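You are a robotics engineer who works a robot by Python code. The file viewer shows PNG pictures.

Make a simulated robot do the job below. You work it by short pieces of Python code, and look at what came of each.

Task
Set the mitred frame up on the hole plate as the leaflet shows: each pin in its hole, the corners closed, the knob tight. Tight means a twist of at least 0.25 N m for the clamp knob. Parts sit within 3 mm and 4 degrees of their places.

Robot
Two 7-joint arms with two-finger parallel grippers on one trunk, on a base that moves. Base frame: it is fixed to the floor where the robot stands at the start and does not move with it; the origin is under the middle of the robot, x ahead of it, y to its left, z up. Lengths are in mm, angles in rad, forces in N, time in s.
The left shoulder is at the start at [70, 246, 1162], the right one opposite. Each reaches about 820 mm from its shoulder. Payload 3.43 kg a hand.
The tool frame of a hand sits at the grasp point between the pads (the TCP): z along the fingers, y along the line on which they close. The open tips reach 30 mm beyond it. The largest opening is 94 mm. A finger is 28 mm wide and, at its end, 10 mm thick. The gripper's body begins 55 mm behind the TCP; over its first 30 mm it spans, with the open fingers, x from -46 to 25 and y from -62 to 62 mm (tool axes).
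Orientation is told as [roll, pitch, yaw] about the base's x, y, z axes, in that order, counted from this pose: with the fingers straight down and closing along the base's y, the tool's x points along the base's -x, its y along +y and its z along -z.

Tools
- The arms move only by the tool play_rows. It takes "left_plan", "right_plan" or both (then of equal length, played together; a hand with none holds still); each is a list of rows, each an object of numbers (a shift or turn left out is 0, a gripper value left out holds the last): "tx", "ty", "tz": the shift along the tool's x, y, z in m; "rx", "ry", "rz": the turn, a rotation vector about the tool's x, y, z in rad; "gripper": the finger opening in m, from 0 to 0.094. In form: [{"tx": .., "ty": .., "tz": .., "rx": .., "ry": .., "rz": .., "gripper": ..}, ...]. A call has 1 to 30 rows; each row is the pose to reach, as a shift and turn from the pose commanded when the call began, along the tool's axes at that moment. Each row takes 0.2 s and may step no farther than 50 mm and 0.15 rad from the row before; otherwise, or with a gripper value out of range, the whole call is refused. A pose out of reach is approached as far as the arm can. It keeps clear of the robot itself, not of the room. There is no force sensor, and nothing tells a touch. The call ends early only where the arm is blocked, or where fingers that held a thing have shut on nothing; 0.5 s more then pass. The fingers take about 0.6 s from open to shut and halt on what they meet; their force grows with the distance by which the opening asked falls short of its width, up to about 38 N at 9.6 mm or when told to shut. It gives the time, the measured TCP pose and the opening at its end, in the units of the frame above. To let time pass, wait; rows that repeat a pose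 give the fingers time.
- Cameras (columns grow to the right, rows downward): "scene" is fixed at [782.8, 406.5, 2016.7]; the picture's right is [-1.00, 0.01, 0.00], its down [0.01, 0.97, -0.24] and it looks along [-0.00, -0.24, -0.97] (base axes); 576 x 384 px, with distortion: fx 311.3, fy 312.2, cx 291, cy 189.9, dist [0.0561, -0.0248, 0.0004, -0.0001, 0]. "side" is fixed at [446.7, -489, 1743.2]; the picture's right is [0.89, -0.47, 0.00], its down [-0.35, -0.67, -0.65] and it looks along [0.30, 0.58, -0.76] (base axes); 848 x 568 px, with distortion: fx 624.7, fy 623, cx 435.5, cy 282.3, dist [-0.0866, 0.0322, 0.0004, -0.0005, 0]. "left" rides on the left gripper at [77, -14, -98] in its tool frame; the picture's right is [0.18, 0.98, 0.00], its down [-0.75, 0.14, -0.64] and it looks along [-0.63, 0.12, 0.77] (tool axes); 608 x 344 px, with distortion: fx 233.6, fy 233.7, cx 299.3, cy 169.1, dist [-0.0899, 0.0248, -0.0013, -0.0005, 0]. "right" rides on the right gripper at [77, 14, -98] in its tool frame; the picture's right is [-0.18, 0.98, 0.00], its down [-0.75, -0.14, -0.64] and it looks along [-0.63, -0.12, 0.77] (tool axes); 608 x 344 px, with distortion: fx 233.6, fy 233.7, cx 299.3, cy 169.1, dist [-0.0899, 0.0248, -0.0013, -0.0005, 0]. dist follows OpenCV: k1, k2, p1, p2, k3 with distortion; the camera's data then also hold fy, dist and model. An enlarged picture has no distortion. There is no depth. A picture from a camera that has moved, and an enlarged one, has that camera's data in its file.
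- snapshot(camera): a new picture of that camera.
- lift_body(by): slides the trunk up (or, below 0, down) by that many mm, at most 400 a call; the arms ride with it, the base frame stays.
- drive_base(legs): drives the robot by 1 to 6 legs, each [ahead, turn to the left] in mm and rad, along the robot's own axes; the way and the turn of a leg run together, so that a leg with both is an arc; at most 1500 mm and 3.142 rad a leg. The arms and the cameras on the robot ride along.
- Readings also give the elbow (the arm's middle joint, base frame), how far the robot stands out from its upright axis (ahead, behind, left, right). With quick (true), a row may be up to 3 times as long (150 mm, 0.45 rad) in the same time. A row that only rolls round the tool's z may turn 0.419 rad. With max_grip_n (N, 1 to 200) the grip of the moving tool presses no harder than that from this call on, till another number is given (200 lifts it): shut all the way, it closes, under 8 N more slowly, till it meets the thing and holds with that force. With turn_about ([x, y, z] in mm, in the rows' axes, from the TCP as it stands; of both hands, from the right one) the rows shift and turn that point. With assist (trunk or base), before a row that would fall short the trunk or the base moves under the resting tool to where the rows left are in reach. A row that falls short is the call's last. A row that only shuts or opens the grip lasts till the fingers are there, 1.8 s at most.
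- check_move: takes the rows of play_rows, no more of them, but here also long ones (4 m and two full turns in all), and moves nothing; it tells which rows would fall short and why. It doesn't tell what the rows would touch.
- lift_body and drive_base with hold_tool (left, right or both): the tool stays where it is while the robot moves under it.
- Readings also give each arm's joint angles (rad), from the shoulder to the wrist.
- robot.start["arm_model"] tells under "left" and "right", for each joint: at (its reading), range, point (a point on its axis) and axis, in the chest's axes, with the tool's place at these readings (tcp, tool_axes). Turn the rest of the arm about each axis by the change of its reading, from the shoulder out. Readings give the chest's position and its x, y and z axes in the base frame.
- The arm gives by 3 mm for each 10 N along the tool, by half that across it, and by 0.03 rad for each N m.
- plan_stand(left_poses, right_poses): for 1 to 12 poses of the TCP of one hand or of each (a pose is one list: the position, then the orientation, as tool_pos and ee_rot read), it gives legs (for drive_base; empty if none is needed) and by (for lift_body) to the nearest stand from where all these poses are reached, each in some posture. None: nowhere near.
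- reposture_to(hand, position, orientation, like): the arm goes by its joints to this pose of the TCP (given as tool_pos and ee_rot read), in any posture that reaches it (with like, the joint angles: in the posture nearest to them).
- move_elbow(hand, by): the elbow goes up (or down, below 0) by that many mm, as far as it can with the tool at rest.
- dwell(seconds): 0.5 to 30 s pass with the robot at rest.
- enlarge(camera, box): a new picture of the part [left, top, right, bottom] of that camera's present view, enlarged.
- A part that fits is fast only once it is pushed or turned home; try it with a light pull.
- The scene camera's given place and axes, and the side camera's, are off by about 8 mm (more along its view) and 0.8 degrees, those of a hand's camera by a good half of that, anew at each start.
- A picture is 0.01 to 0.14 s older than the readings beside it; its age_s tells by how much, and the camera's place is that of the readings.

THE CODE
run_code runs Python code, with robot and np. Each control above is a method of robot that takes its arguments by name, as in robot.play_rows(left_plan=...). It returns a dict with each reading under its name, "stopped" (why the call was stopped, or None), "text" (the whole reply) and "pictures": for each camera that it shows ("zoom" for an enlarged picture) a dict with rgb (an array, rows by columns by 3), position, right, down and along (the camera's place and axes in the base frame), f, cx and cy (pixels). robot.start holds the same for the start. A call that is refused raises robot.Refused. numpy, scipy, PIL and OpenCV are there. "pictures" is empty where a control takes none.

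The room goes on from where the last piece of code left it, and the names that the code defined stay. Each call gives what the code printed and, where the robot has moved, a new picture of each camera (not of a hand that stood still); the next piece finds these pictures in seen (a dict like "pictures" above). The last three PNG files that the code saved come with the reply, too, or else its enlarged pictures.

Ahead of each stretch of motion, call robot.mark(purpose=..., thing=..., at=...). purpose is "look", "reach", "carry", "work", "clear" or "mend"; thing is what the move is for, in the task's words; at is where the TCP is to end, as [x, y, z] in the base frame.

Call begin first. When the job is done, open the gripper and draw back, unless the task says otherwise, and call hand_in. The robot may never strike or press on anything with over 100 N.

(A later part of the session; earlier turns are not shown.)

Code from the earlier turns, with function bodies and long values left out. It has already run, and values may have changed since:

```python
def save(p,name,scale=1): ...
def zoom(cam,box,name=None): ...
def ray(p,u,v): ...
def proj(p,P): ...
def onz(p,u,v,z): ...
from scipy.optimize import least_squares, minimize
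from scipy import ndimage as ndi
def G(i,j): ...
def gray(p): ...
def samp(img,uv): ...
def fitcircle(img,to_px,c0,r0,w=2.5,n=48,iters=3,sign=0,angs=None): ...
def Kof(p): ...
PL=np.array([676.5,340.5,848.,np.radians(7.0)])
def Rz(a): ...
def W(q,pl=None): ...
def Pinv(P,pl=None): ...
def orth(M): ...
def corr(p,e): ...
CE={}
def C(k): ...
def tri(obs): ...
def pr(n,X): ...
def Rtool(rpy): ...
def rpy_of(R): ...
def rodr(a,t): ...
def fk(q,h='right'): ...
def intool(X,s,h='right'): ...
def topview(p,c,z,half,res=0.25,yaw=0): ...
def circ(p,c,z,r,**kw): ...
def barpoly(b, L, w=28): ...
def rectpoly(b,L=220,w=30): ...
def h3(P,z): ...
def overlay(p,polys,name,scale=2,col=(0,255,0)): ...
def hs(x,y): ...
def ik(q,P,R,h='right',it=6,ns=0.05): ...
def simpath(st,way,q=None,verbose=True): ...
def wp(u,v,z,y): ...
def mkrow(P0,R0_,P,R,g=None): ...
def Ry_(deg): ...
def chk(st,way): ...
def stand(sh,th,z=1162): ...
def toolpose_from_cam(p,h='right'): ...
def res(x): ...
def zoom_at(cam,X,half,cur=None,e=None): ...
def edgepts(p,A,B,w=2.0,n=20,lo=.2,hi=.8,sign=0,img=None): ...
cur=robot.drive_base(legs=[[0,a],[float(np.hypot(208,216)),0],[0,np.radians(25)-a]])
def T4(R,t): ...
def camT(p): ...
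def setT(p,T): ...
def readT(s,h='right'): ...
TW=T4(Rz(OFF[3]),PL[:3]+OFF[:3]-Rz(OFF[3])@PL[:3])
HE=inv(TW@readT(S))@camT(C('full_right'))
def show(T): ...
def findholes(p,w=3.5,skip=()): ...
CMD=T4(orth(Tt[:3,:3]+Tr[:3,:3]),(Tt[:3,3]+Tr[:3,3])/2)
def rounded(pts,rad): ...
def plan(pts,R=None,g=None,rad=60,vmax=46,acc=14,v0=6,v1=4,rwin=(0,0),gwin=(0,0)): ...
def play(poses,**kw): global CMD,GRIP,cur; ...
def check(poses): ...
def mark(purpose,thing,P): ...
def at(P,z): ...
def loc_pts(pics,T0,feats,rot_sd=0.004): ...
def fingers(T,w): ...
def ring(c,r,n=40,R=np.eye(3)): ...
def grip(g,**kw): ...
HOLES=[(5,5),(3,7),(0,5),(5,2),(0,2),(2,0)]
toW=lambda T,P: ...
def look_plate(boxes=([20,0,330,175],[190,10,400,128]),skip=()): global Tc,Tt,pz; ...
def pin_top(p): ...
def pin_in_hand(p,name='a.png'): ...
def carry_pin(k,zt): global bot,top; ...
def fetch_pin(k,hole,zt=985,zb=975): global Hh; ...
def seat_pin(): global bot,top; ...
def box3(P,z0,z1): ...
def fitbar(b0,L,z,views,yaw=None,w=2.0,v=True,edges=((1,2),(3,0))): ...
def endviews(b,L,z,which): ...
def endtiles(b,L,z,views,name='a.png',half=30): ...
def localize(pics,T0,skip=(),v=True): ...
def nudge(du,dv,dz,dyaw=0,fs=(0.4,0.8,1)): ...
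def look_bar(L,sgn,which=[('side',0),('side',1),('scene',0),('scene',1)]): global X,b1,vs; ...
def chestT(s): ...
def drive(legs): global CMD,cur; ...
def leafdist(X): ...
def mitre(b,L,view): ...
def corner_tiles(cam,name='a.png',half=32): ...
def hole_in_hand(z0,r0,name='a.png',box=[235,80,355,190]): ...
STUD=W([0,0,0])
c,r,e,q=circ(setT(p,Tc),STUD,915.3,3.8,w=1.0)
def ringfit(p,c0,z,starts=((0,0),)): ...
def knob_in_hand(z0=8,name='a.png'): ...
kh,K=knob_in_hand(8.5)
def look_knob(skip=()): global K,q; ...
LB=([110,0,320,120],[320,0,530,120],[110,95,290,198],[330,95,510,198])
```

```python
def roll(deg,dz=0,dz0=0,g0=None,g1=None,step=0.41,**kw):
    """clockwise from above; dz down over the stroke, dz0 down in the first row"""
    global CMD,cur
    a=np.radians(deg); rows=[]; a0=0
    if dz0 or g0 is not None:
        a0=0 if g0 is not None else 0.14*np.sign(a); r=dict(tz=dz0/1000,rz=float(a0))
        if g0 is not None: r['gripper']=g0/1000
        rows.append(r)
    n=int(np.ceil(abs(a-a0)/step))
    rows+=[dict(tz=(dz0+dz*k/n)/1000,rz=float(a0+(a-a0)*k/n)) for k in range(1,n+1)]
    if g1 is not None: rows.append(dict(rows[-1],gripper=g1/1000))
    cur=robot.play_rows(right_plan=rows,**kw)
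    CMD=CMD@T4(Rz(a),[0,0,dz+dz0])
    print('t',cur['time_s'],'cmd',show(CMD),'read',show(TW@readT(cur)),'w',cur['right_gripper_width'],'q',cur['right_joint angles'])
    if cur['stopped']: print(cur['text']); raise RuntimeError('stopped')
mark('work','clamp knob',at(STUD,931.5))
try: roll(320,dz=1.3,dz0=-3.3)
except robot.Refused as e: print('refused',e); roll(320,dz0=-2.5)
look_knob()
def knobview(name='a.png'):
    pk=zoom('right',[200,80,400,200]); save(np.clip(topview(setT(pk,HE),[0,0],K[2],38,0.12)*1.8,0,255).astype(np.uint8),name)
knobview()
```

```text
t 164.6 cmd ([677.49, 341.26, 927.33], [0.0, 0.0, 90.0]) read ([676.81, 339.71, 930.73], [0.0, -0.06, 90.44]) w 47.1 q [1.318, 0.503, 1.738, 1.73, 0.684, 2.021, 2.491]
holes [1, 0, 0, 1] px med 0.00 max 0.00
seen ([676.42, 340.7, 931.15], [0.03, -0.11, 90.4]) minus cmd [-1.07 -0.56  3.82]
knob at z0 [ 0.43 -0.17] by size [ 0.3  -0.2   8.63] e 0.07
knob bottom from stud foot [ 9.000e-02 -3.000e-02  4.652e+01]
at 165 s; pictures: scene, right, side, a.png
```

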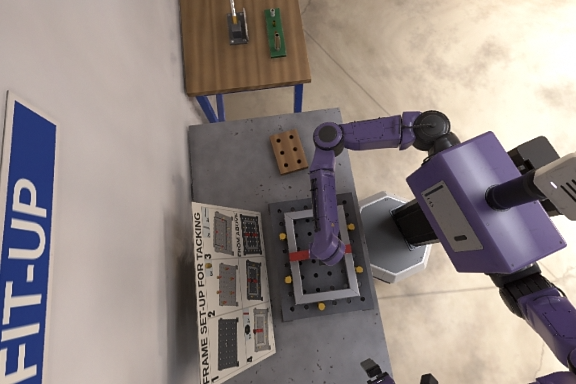

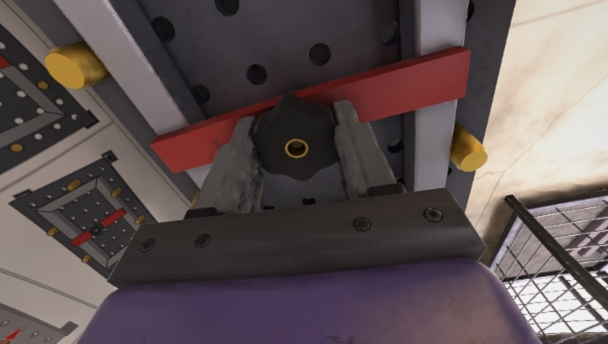

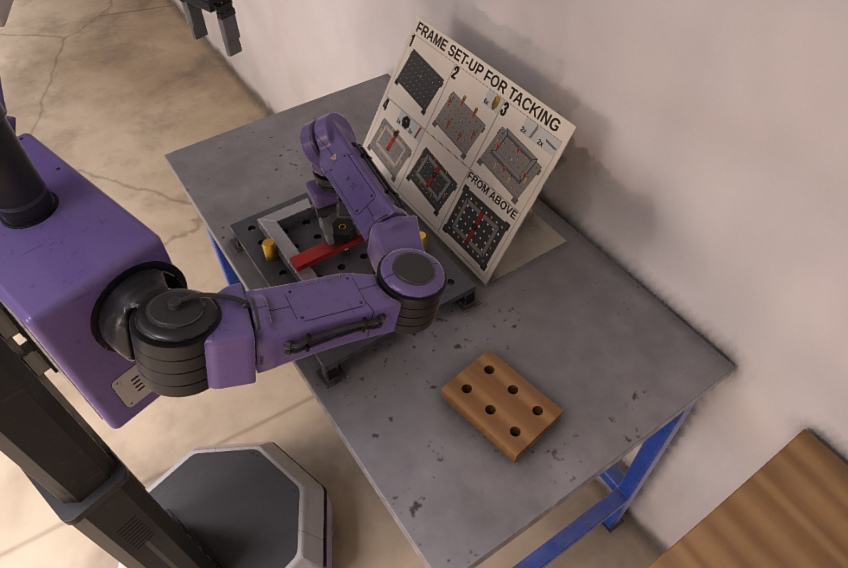

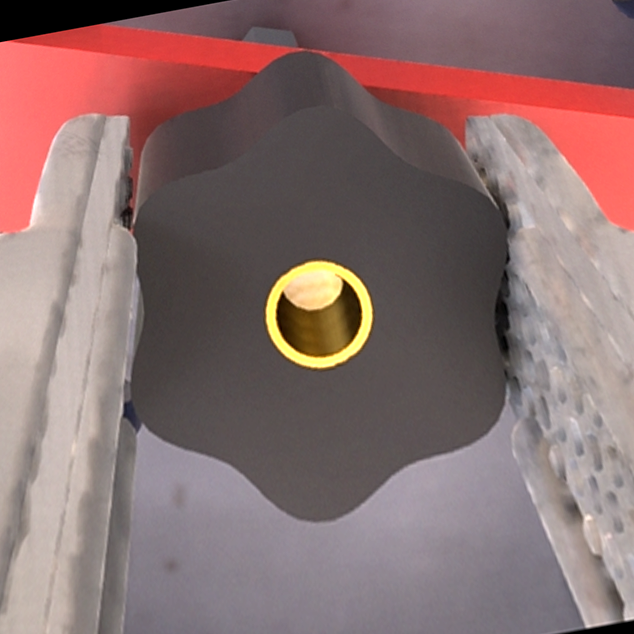

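```python
def stud_depth():
    p=setT(zoom('right',[245,115,345,180]),HE); c,r,ri,e=ringfit(p,K,K[2])
    s=np.linspace(-4.6,4.0,173); I=samp(gray(p),proj(p,np.c_[c[0]+s,c[1]+0.5+0*s,np.full_like(s,K[2])]))
    g=ndi.gaussian_filter1d(I,2,order=1); x=s[g.argmax()]; sh_=x+4; d=sh_*(K[2]-HE[2,3])/(HE[0,3]-c[0]+4-sh_)
    print('stud top below knob top %.2f'%d); return d
def strap_pose():
    p=zoom_at('scene',W([0,0,40]),48); im=p['rgb'].astype(np.float32); red=im[...,0]-im[...,1]
    _,o1=edgepts(p,W([108,15,42]),W([70,15,42]),w=8,img=red,sign=-1,lo=0,hi=1); _,o2=edgepts(p,W([70,-15,42]),W([108,-15,42]),w=8,img=red,sign=-1,lo=0,hi=1)
    v=(np.median(o1)-np.median(o2))/2; print('strap: sideways at u=89: %.2f mm, width %.1f'%(v,30+np.median(o1)+np.median(o2))); return v
stud_depth(); strap_pose()
roll(-300,dz0=-1.8,g0=62); grip(0); kh,K=knob_in_hand(K[2]); stud_depth(); knobview('b.png')
assert 45<cur['right_gripper_width']<50
roll(300,dz=1.4); look_knob(); stud_depth(); strap_pose(); knobview()
```

```text
stud top below knob top 6.71
strap: sideways at u=89: 1.16 mm, width 30.1
t 168.0 cmd ([677.49, 341.26, 929.13], [0.0, 0.0, 30.0]) read ([675.71, 341.71, 930.03], [0.29, -0.06, 30.17]) w 62.3 q [1.785, 0.464, 1.206, 1.735, 1.281, 1.517, -2.498]
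t 169.6 n 1 cmd ([677.49, 341.26, 929.13], [0.0, 0.0, 30.0]) read ([676.11, 341.21, 930.03], [0.17, -0.11, 30.11]) w 47.4 q [1.785, 0.464, 1.206, 1.733, 1.281, 1.518, -2.498] chest z 1165.5
knob at z0 [-1.15 -0.26] by size [-0.4  -0.11  7.58] e 0.07
stud top below knob top 6.65
t 172.7 cmd ([677.49, 341.26, 927.73], [0.0, 0.0, 90.0]) read ([676.71, 339.91, 929.23], [0.06, 0.0, 89.87]) w 47.4 q [1.299, 0.499, 1.749, 1.724, 0.667, 2.028, 2.491]
holes [1, 0, 0, 1] px med 0.00 max 0.00
seen ([676.16, 339.74, 929.38], [0.09, -0.01, 89.85]) minus cmd [-1.33 -1.52  1.65]
knob at z0 [-0.43 -0.11] by size [-0.71 -0.17  7.99] e 0.54
knob bottom from stud foot [-2.300e-01 -2.000e-02  4.539e+01]
stud top below knob top 5.45
strap: sideways at u=89: 1.16 mm, width 30.1
at 173 s; pictures: scene, side, b.png, a.png
```

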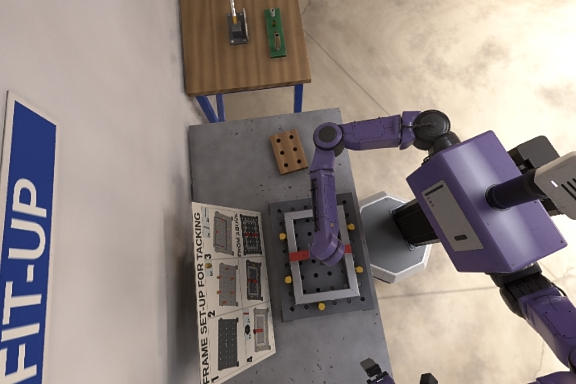

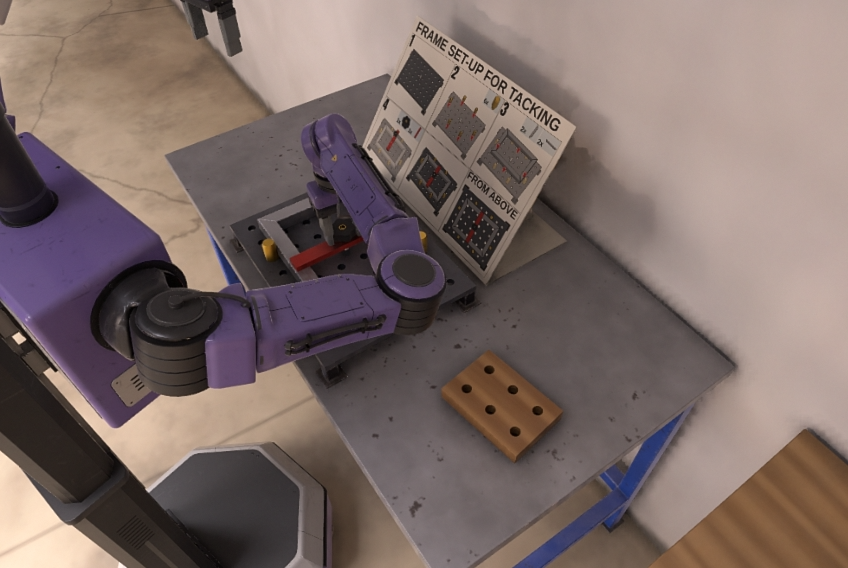

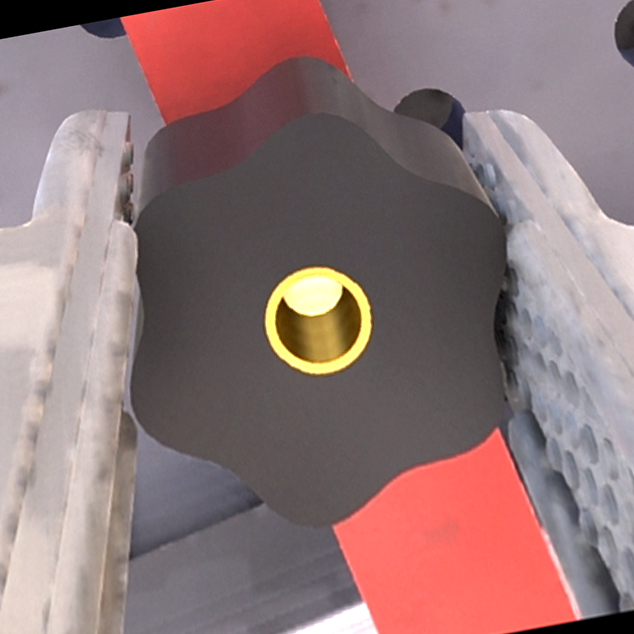

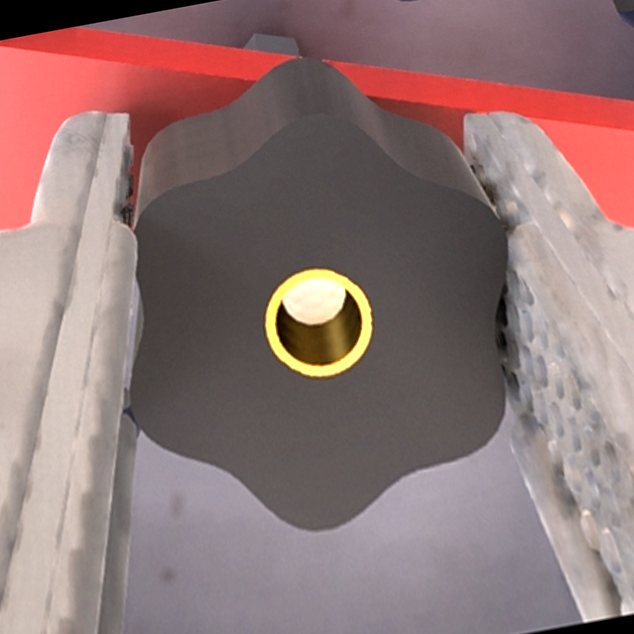

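```python
K=np.array([-0.4,-0.1,7.6])
for it in range(2):
    roll(-300,g0=62); grip(0)
    assert 45<cur['right_gripper_width']<50
    roll(300,dz=1.3); d=stud_depth(); v=strap_pose()
    lag=(np.degrees(cur['right_ee_rot'][2])-show(CMD)[1][2]+180)%360-180; print('lag',lag)
    if abs(lag)>1 or abs(v-1.16)>1 or cur['right_gripper_width']>48.3: break
knobview()
save(zoom_at('side',W([0,0,55]),45),'b.png')
```

```text
t 176.4 cmd ([677.49, 341.26, 927.73], [0.0, 0.0, 30.0]) read ([676.51, 341.61, 929.23], [0.06, -0.11, 30.17]) w 62.3 q [1.784, 0.457, 1.204, 1.728, 1.279, 1.517, -2.498]
t 177.3 n 1 cmd ([677.49, 341.26, 927.73], [0.0, 0.0, 30.0]) read ([678.91, 341.0, 928.83], [-0.11, -0.06, 30.11]) w 47.4 q [1.784, 0.457, 1.203, 1.726, 1.278, 1.52, -2.498] chest z 1165.1
t 180.5 cmd ([677.49, 341.26, 926.43], [0.0, 0.0, 90.0]) read ([676.11, 341.01, 927.23], [0.0, -0.11, 89.98]) w 47.4 q [1.307, 0.503, 1.737, 1.726, 0.679, 2.012, 2.501]
stud top below knob top 4.11
strap: sideways at u=89: 1.16 mm, width 30.1
lag 0.06896539456539585
t 184.3 cmd ([677.49, 341.26, 926.43], [0.0, 0.0, 30.0]) read ([678.71, 340.1, 926.73], [-0.0, -0.29, 30.28]) w 62.4 q [1.81, 0.452, 1.182, 1.73, 1.309, 1.497, -2.494]
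t 185.2 n 1 cmd ([677.49, 341.26, 926.43], [0.0, 0.0, 30.0]) read ([677.61, 340.91, 927.23], [-0.11, -0.29, 30.4]) w 47.5 q [1.81, 0.452, 1.18, 1.73, 1.307, 1.499, -2.496] chest z 1161.7
t 188.4 cmd ([677.49, 341.26, 925.13], [0.0, 0.0, 90.0]) read ([676.91, 341.81, 925.23], [-0.11, -0.06, 89.98]) w 47.5 q [1.323, 0.506, 1.719, 1.73, 0.702, 1.993, 2.517]
stud top below knob top 2.85
strap: sideways at u=89: 1.15 mm, width 30.1
lag 0.06896539456539585
at 188 s; pictures: scene, right, side, a.png, b.png
```

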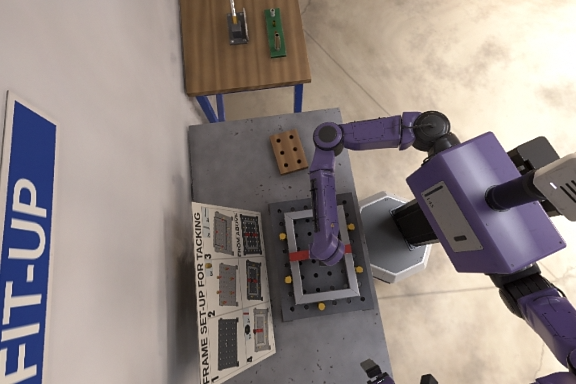

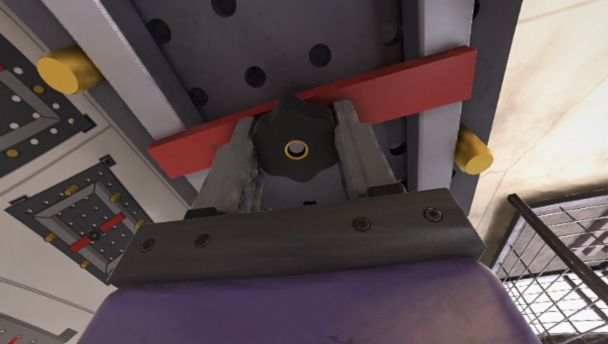

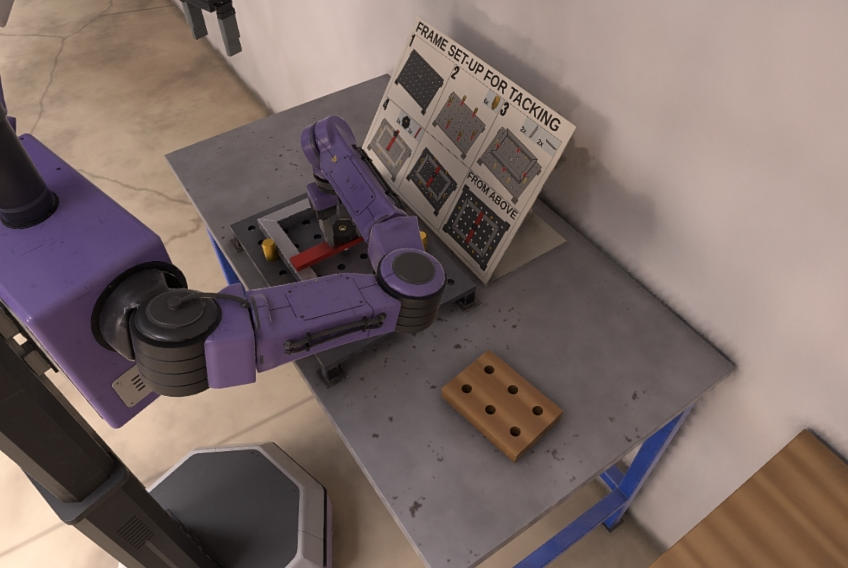

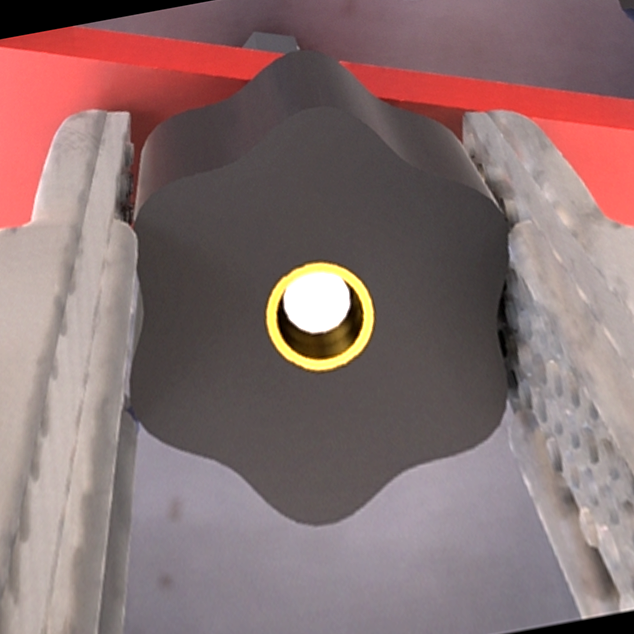

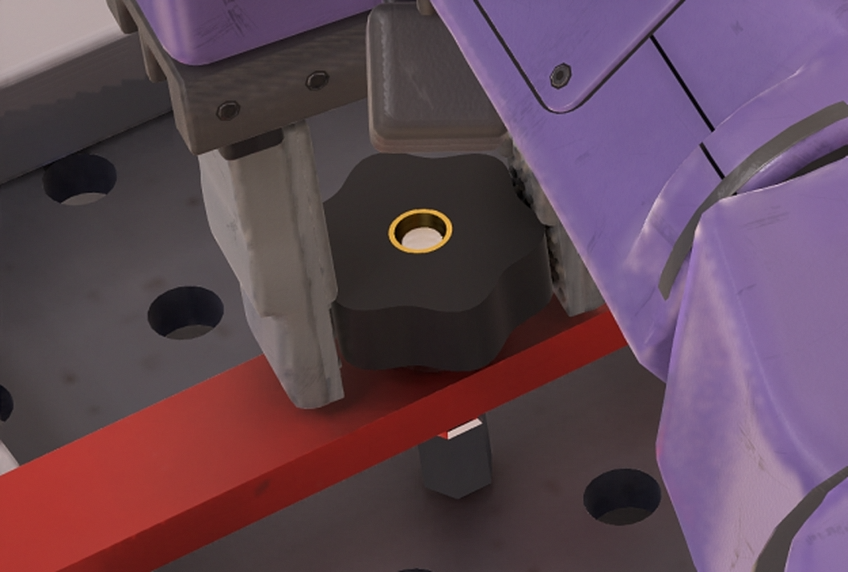

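```python
def knob_phase():
    p=setT(zoom('right',[215,90,385,195]),HE); c,r,ri,e=ringfit(p,K,K[2]); img=p['rgb'].astype(np.float32)
    th=np.radians(np.linspace(128,232,105)); D=np.c_[np.cos(th),np.sin(th)]; ph=0
    best=[]
    for ph in np.radians(np.arange(-30,30,1.)):
        rr=22.9+2*np.cos(6*(th-ph)); a=samp(img,proj(p,h3(c+D*(rr-.6)[:,None],K[2]))); b_=samp(img,proj(p,h3(c+D*(rr+.6)[:,None],K[2])))
        best.append((np.minimum(np.linalg.norm(a-b_,axis=1),25).sum(),ph))
    ph=max(best)[1]; s=np.linspace(-1.2,1.2,49); rr=22.9+2*np.cos(6*(th-ph))
    I=samp(img,proj(p,h3((c+D[:,None]*(rr[:,None]+s)[...,None]).reshape(-1,2),K[2])).reshape(len(th),49,2))
    re=rr+s[np.linalg.norm(ndi.gaussian_filter1d(I,2,axis=1,order=1,mode='nearest'),axis=2).argmax(1)]
    f=least_squares(lambda x:x[0]+x[1]*np.cos(6*(th-x[2]))-re,[22.9,2,ph],loss='cauchy',f_scale=.15)
    return np.degrees(f.x[2])
def status():
    lag=(np.degrees(cur['right_ee_rot'][2])-show(CMD)[1][2]+180)%360-180; ph=knob_phase(); d=stud_depth(); v=strap_pose()
    print('   lag %.2f knob phase in hand %.2f'%(lag,ph)); return lag,ph,v
status()
roll(-300,g0=62); grip(0); lag0,ph0,v0=status()
roll(165,dz=0.7); tot=165
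while True:
    lag,ph,v=status()
    if lag>0.8 or abs(ph-ph0)>1.2 or cur['right_gripper_width']>48.2 or tot>=300: break
    roll(20,dz=0.08,step=0.36); tot+=20
print(tot); knobview()
```

```text
stud top below knob top 2.85
strap: sideways at u=89: 1.17 mm, width 30.1
   lag 0.07 knob phase in hand -1.14
t 192.1 cmd ([677.49, 341.26, 925.13], [0.0, 0.0, 30.0]) read ([677.61, 341.91, 925.73], [0.0, -0.11, 30.34]) w 62.3 q [1.803, 0.445, 1.182, 1.723, 1.307, 1.497, -2.496]
t 193.0 n 1 cmd ([677.49, 341.26, 925.13], [0.0, 0.0, 30.0]) read ([678.81, 341.1, 926.03], [-0.11, -0.11, 30.22]) w 47.5 q [1.803, 0.447, 1.18, 1.721, 1.306, 1.497, -2.498] chest z 1162.1
stud top below knob top 2.83
strap: sideways at u=89: 1.15 mm, width 30.1
   lag 0.31 knob phase in hand -0.98
t 195.2 cmd ([677.49, 341.26, 924.43], [0.0, 0.0, -135.0]) read ([676.11, 339.01, 924.53], [-0.11, -0.23, -134.62]) w 47.5 q [1.566, 0.506, 1.44, 1.726, 1.018, 1.735, 0.297]
stud top below knob top 2.11
strap: sideways at u=89: 1.16 mm, width 30.1
   lag 0.47 knob phase in hand -0.98
t 196.0 cmd ([677.49, 341.26, 924.35], [0.0, 0.0, -155.0]) read ([675.71, 339.51, 924.43], [-0.29, -0.23, -154.44]) w 47.5 q [1.536, 0.511, 1.475, 1.73, 0.981, 1.763, 0.632]
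stud top below knob top 1.97
strap: sideways at u=89: 1.22 mm, width 30.2
   lag 0.65 knob phase in hand -1.09
t 196.8 cmd ([677.49, 341.26, 924.27], [0.0, 0.0, -175.0]) read ([675.71, 340.01, 923.43], [-0.23, -0.23, -174.72]) w 47.5 q [1.503, 0.513, 1.511, 1.73, 0.942, 1.794, 0.97]
stud top below knob top 1.97
strap: sideways at u=89: 1.20 mm, width 30.1
   lag 0.36 knob phase in hand -1.01
t 197.6 cmd ([677.49, 341.26, 924.19], [0.0, 0.0, 165.0]) read ([675.61, 339.81, 924.73], [-0.17, -0.17, 165.67]) w 47.5 q [1.47, 0.513, 1.546, 1.73, 0.902, 1.826, 1.295]
stud top below knob top 1.90
strap: sideways at u=89: 1.14 mm, width 30.1
   lag 0.76 knob phase in hand -1.00
t 198.3 cmd ([677.49, 341.26, 924.11], [0.0, 0.0, 145.0]) read ([675.81, 340.31, 924.73], [-0.23, -0.17, 146.36]) w 47.5 q [1.436, 0.513, 1.585, 1.73, 0.859, 1.859, 1.613]
stud top below knob top 1.89
strap: sideways at u=89: 1.15 mm, width 30.1
   lag 1.45 knob phase in hand -1.13
245
at 198 s; pictures: scene, right, side, a.png
```

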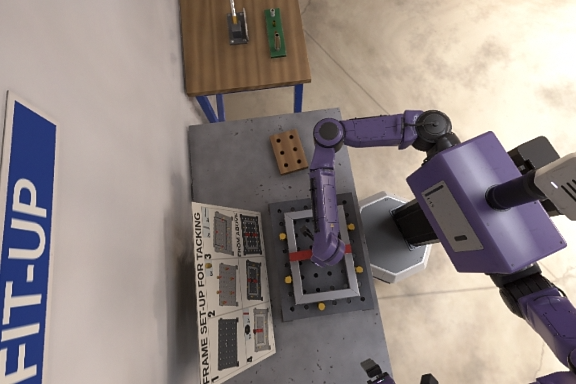

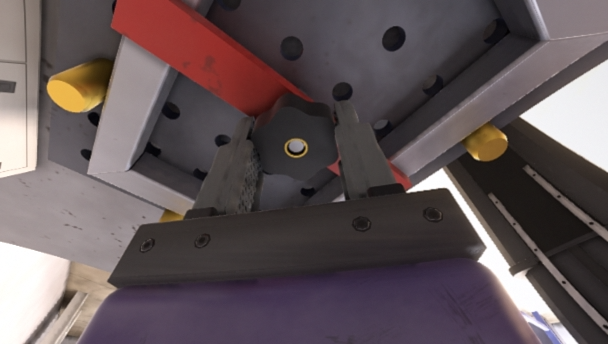

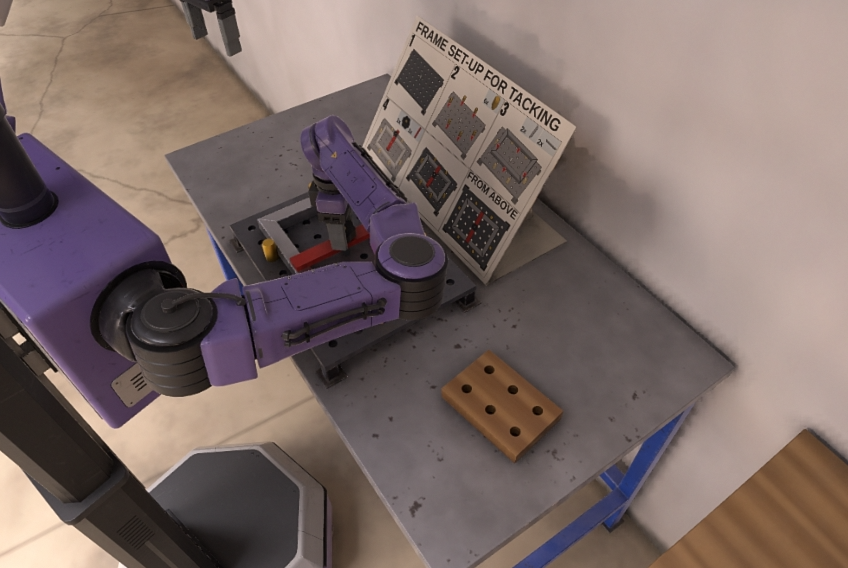

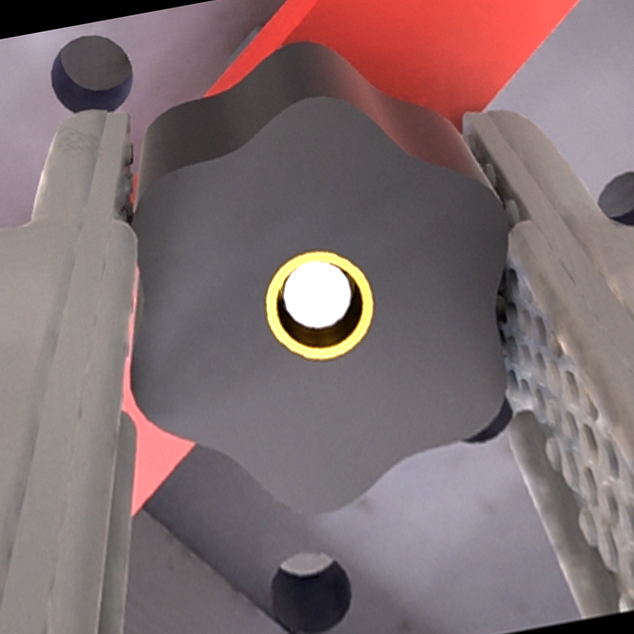

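```python
look_plate()
roll(12,step=0.36); status(); look_plate(); knobview()
```

```text
holes [2, 2, 1, 0] px med 0.05 max 0.23
seen ([675.02, 341.22, 925.29], [-0.07, -0.11, 146.44]) minus cmd [-2.47 -0.04  1.18]
t 199.1 cmd ([677.49, 341.26, 924.11], [0.0, 0.0, 133.0]) read ([677.51, 339.41, 925.63], [-0.06, -0.17, 134.33]) w 47.4 q [1.417, 0.513, 1.609, 1.726, 0.833, 1.885, 1.806]
stud top below knob top 1.84
strap: sideways at u=89: 1.15 mm, width 30.1
   lag 1.42 knob phase in hand -6.91
holes [1, 2, 1, 0] px med 0.05 max 0.11
seen ([676.62, 340.16, 925.17], [0.04, -0.06, 134.32]) minus cmd [-0.87 -1.1   1.06]
at 199 s; pictures: scene, right, side, a.png
```

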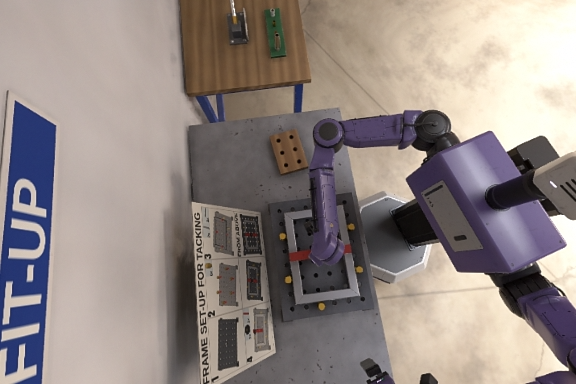

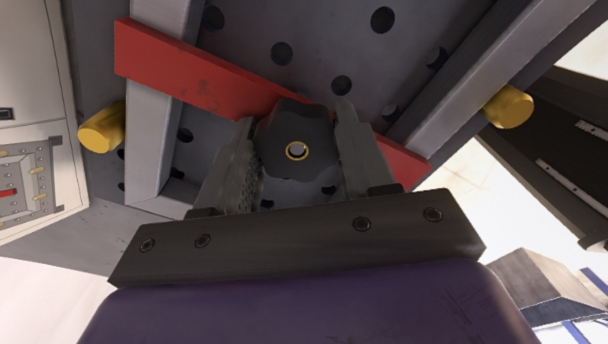

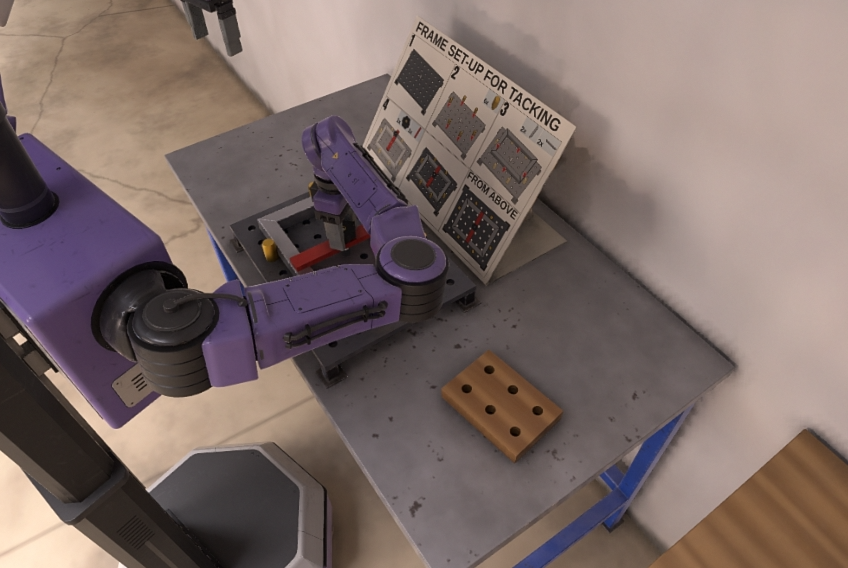

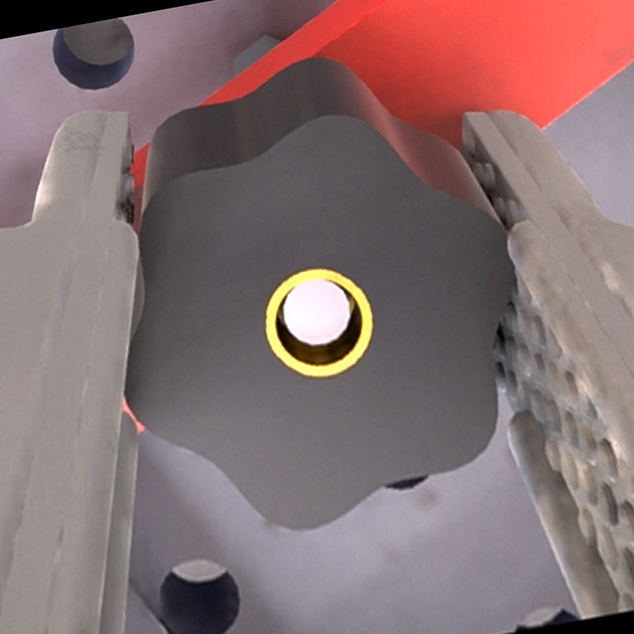

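```python
P0=CMD[:3,3].copy(); Pe=np.array([700,60,1080.])
mark('clear','clamp knob',Pe); grip(66); look_plate(); print(knob_phase())
ps=plan([at(P0,1010),Pe],Rz(np.radians(20))@CMD[:3,:3],g=94,rad=[(40,70)],acc=11,rwin=(60,0),gwin=(60,0))
assert check(ps); play(ps)
corner_tiles('scene','a.png'); strap_pose()
p=corr(zoom('scene',[262,190,385,325]),CE['scene'])
t=topview(p,PL[:3],878,(175,225),0.45,PL[3]); save(np.clip(t*1.3,0,255).astype(np.uint8),'b.png')
for h in HOLES:
    for cam,hf in [('side',60),('scene',45)]:
        p=zoom_at(cam,W(G(*h)),hf); cc,rr,e,q=circ(p,W(G(*h)),890,10.5,w=1.5); print(h,cam,(cc-W(G(*h))[:2]).round(2),round(rr,2),round(e,2),end=' | ')
    print()
zoom('side',[220,160,490,390],'c.png');
```

```text
t 199.6 n 1 cmd ([677.49, 341.26, 924.11], [0.0, 0.0, 133.0]) read ([678.61, 340.1, 923.93], [0.06, -0.17, 133.41]) w 65.8 q [1.415, 0.513, 1.611, 1.724, 0.831, 1.887, 1.819] chest z 1165.4
holes [1, 2, 1, 0] px med 0.03 max 0.10
seen ([677.79, 340.51, 924.92], [0.06, -0.08, 133.4]) minus cmd [ 0.31 -0.75  0.81]
-7.7479640784842525
12 rows: every row is in reach
t 202.5 n 12 cmd ([700.0, 60.0, 1080.0], [0.0, 0.0, 153.0]) read ([698.89, 58.47, 1080.33], [-0.23, -0.06, 153.12]) w 94.0 q [1.861, 1.435, 1.604, 2.168, 0.965, 2.274, 0.806] chest z 1165.1
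strap: sideways at u=89: 1.15 mm, width 30.1
(5, 5) side [0.15 0.13] 10.52 0.08 | (5, 5) scene [-0.05  0.59] 10.52 0.11 | 
(3, 7) side [-0.11  0.17] 10.5 0.08 | (3, 7) scene [-0.29  0.67] 10.54 0.11 | 
(0, 5) side [ 0.34 -0.53] 10.52 0.11 | (0, 5) scene [-0.13 -0.21] 10.53 1.07 | 
(5, 2) side [-1.05 -0.2 ] 9.69 1.19 | (5, 2) scene [0.24 0.44] 10.5 0.17 | 
(0, 2) side [ 0.06 -0.25] 10.51 0.05 | (0, 2) scene [-0.37  0.05] 10.56 1.02 | 
(2, 0) side [ 0.37 -0.52] 10.51 0.04 | (2, 0) scene [0.17 0.02] 10.52 0.16 |
at 202 s; pictures: scene, right, side, a.png, b.png, c.png
```

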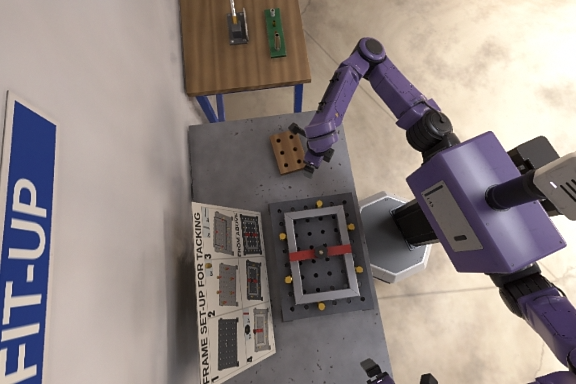

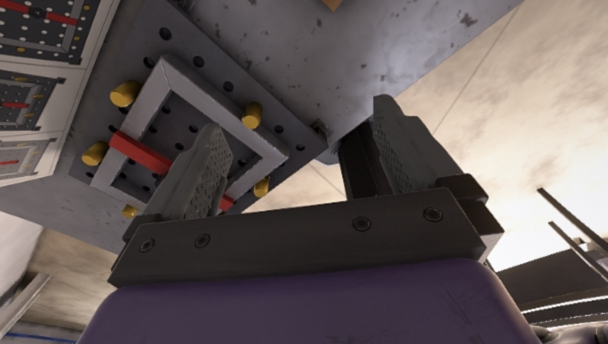

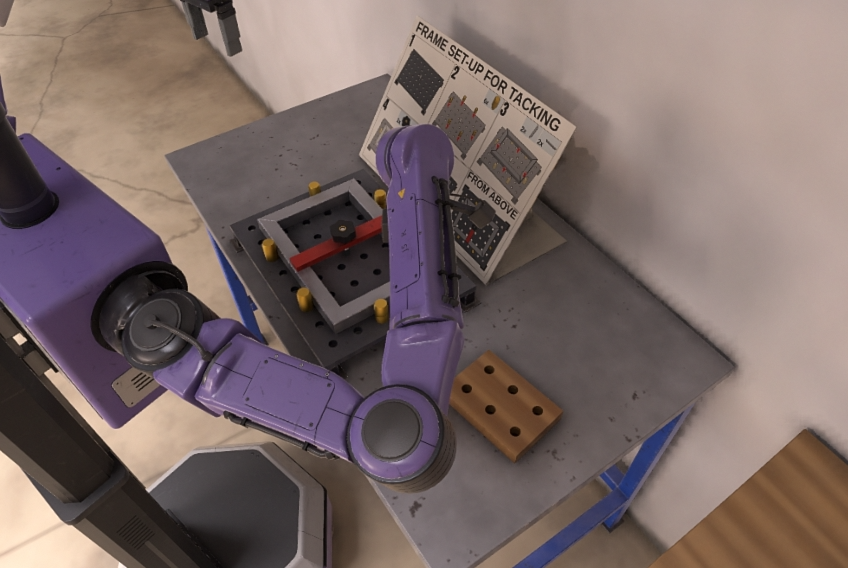

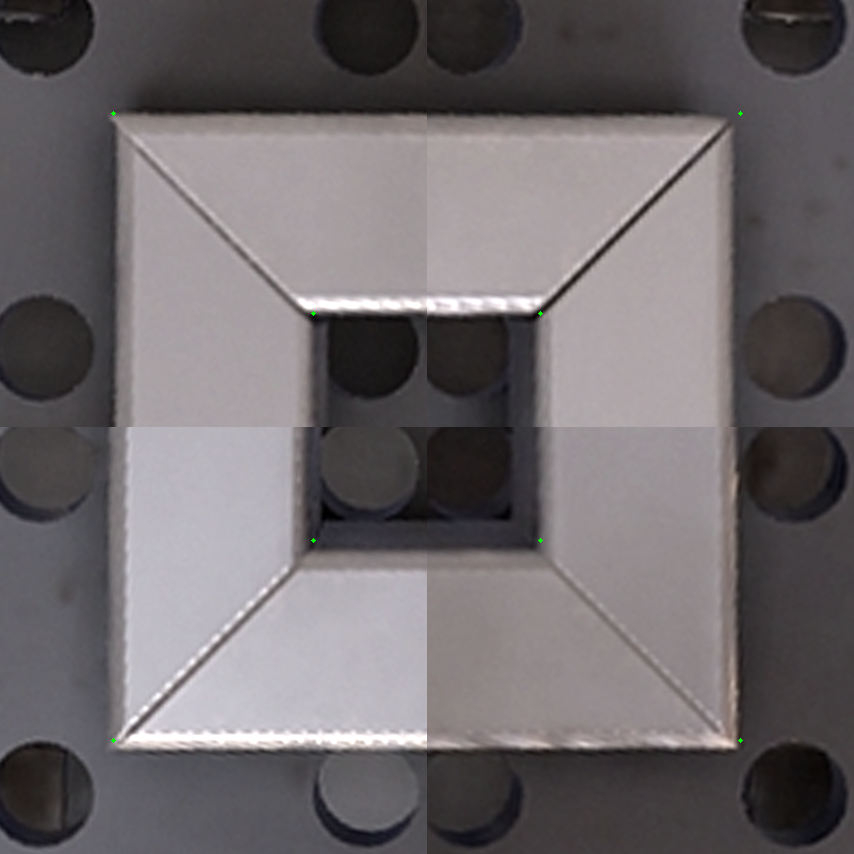

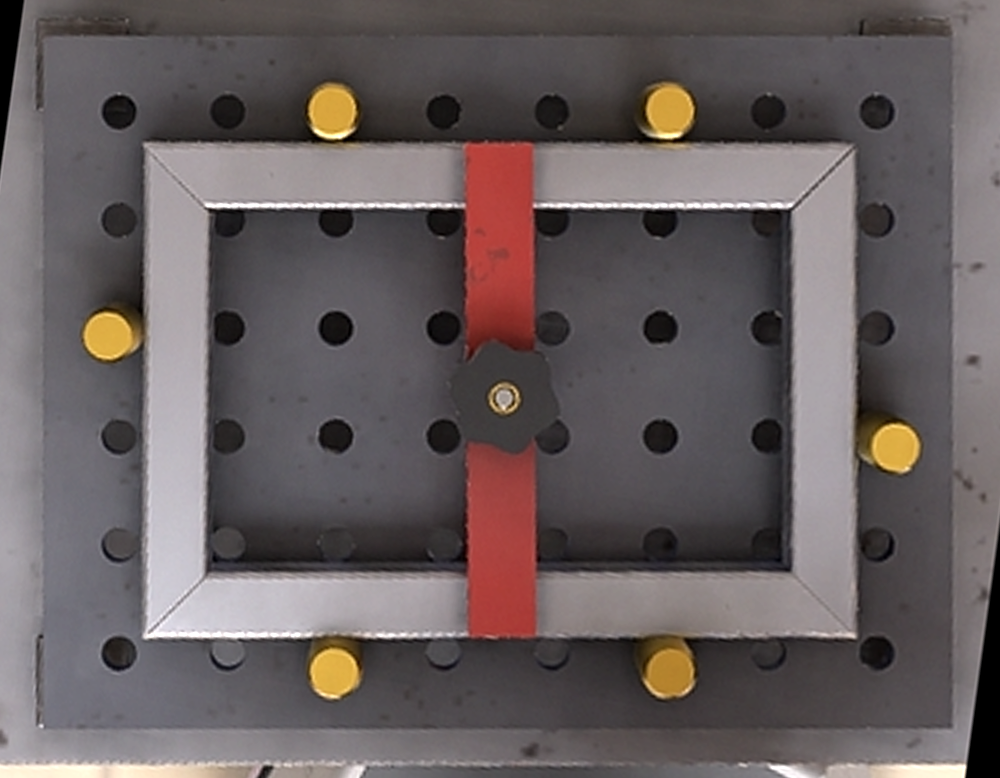

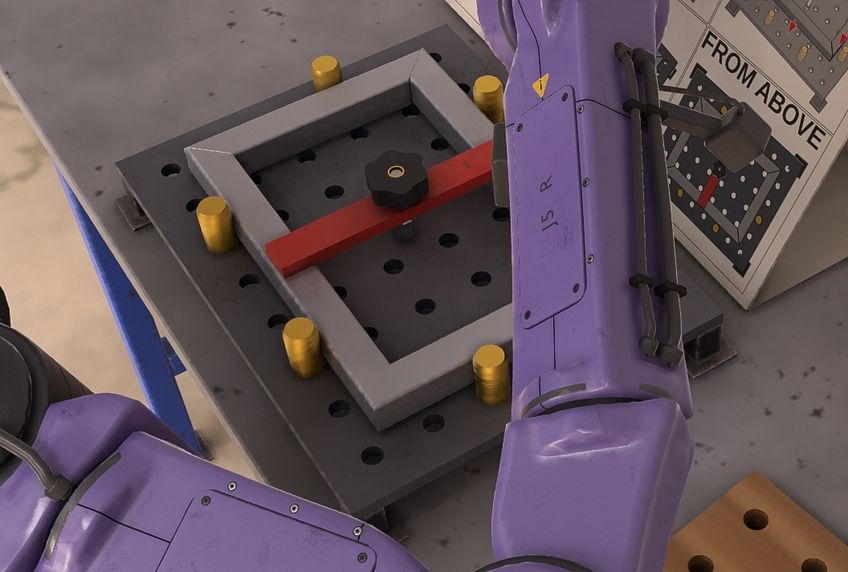

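Request:
hand_in()

```text
Handed in.
```

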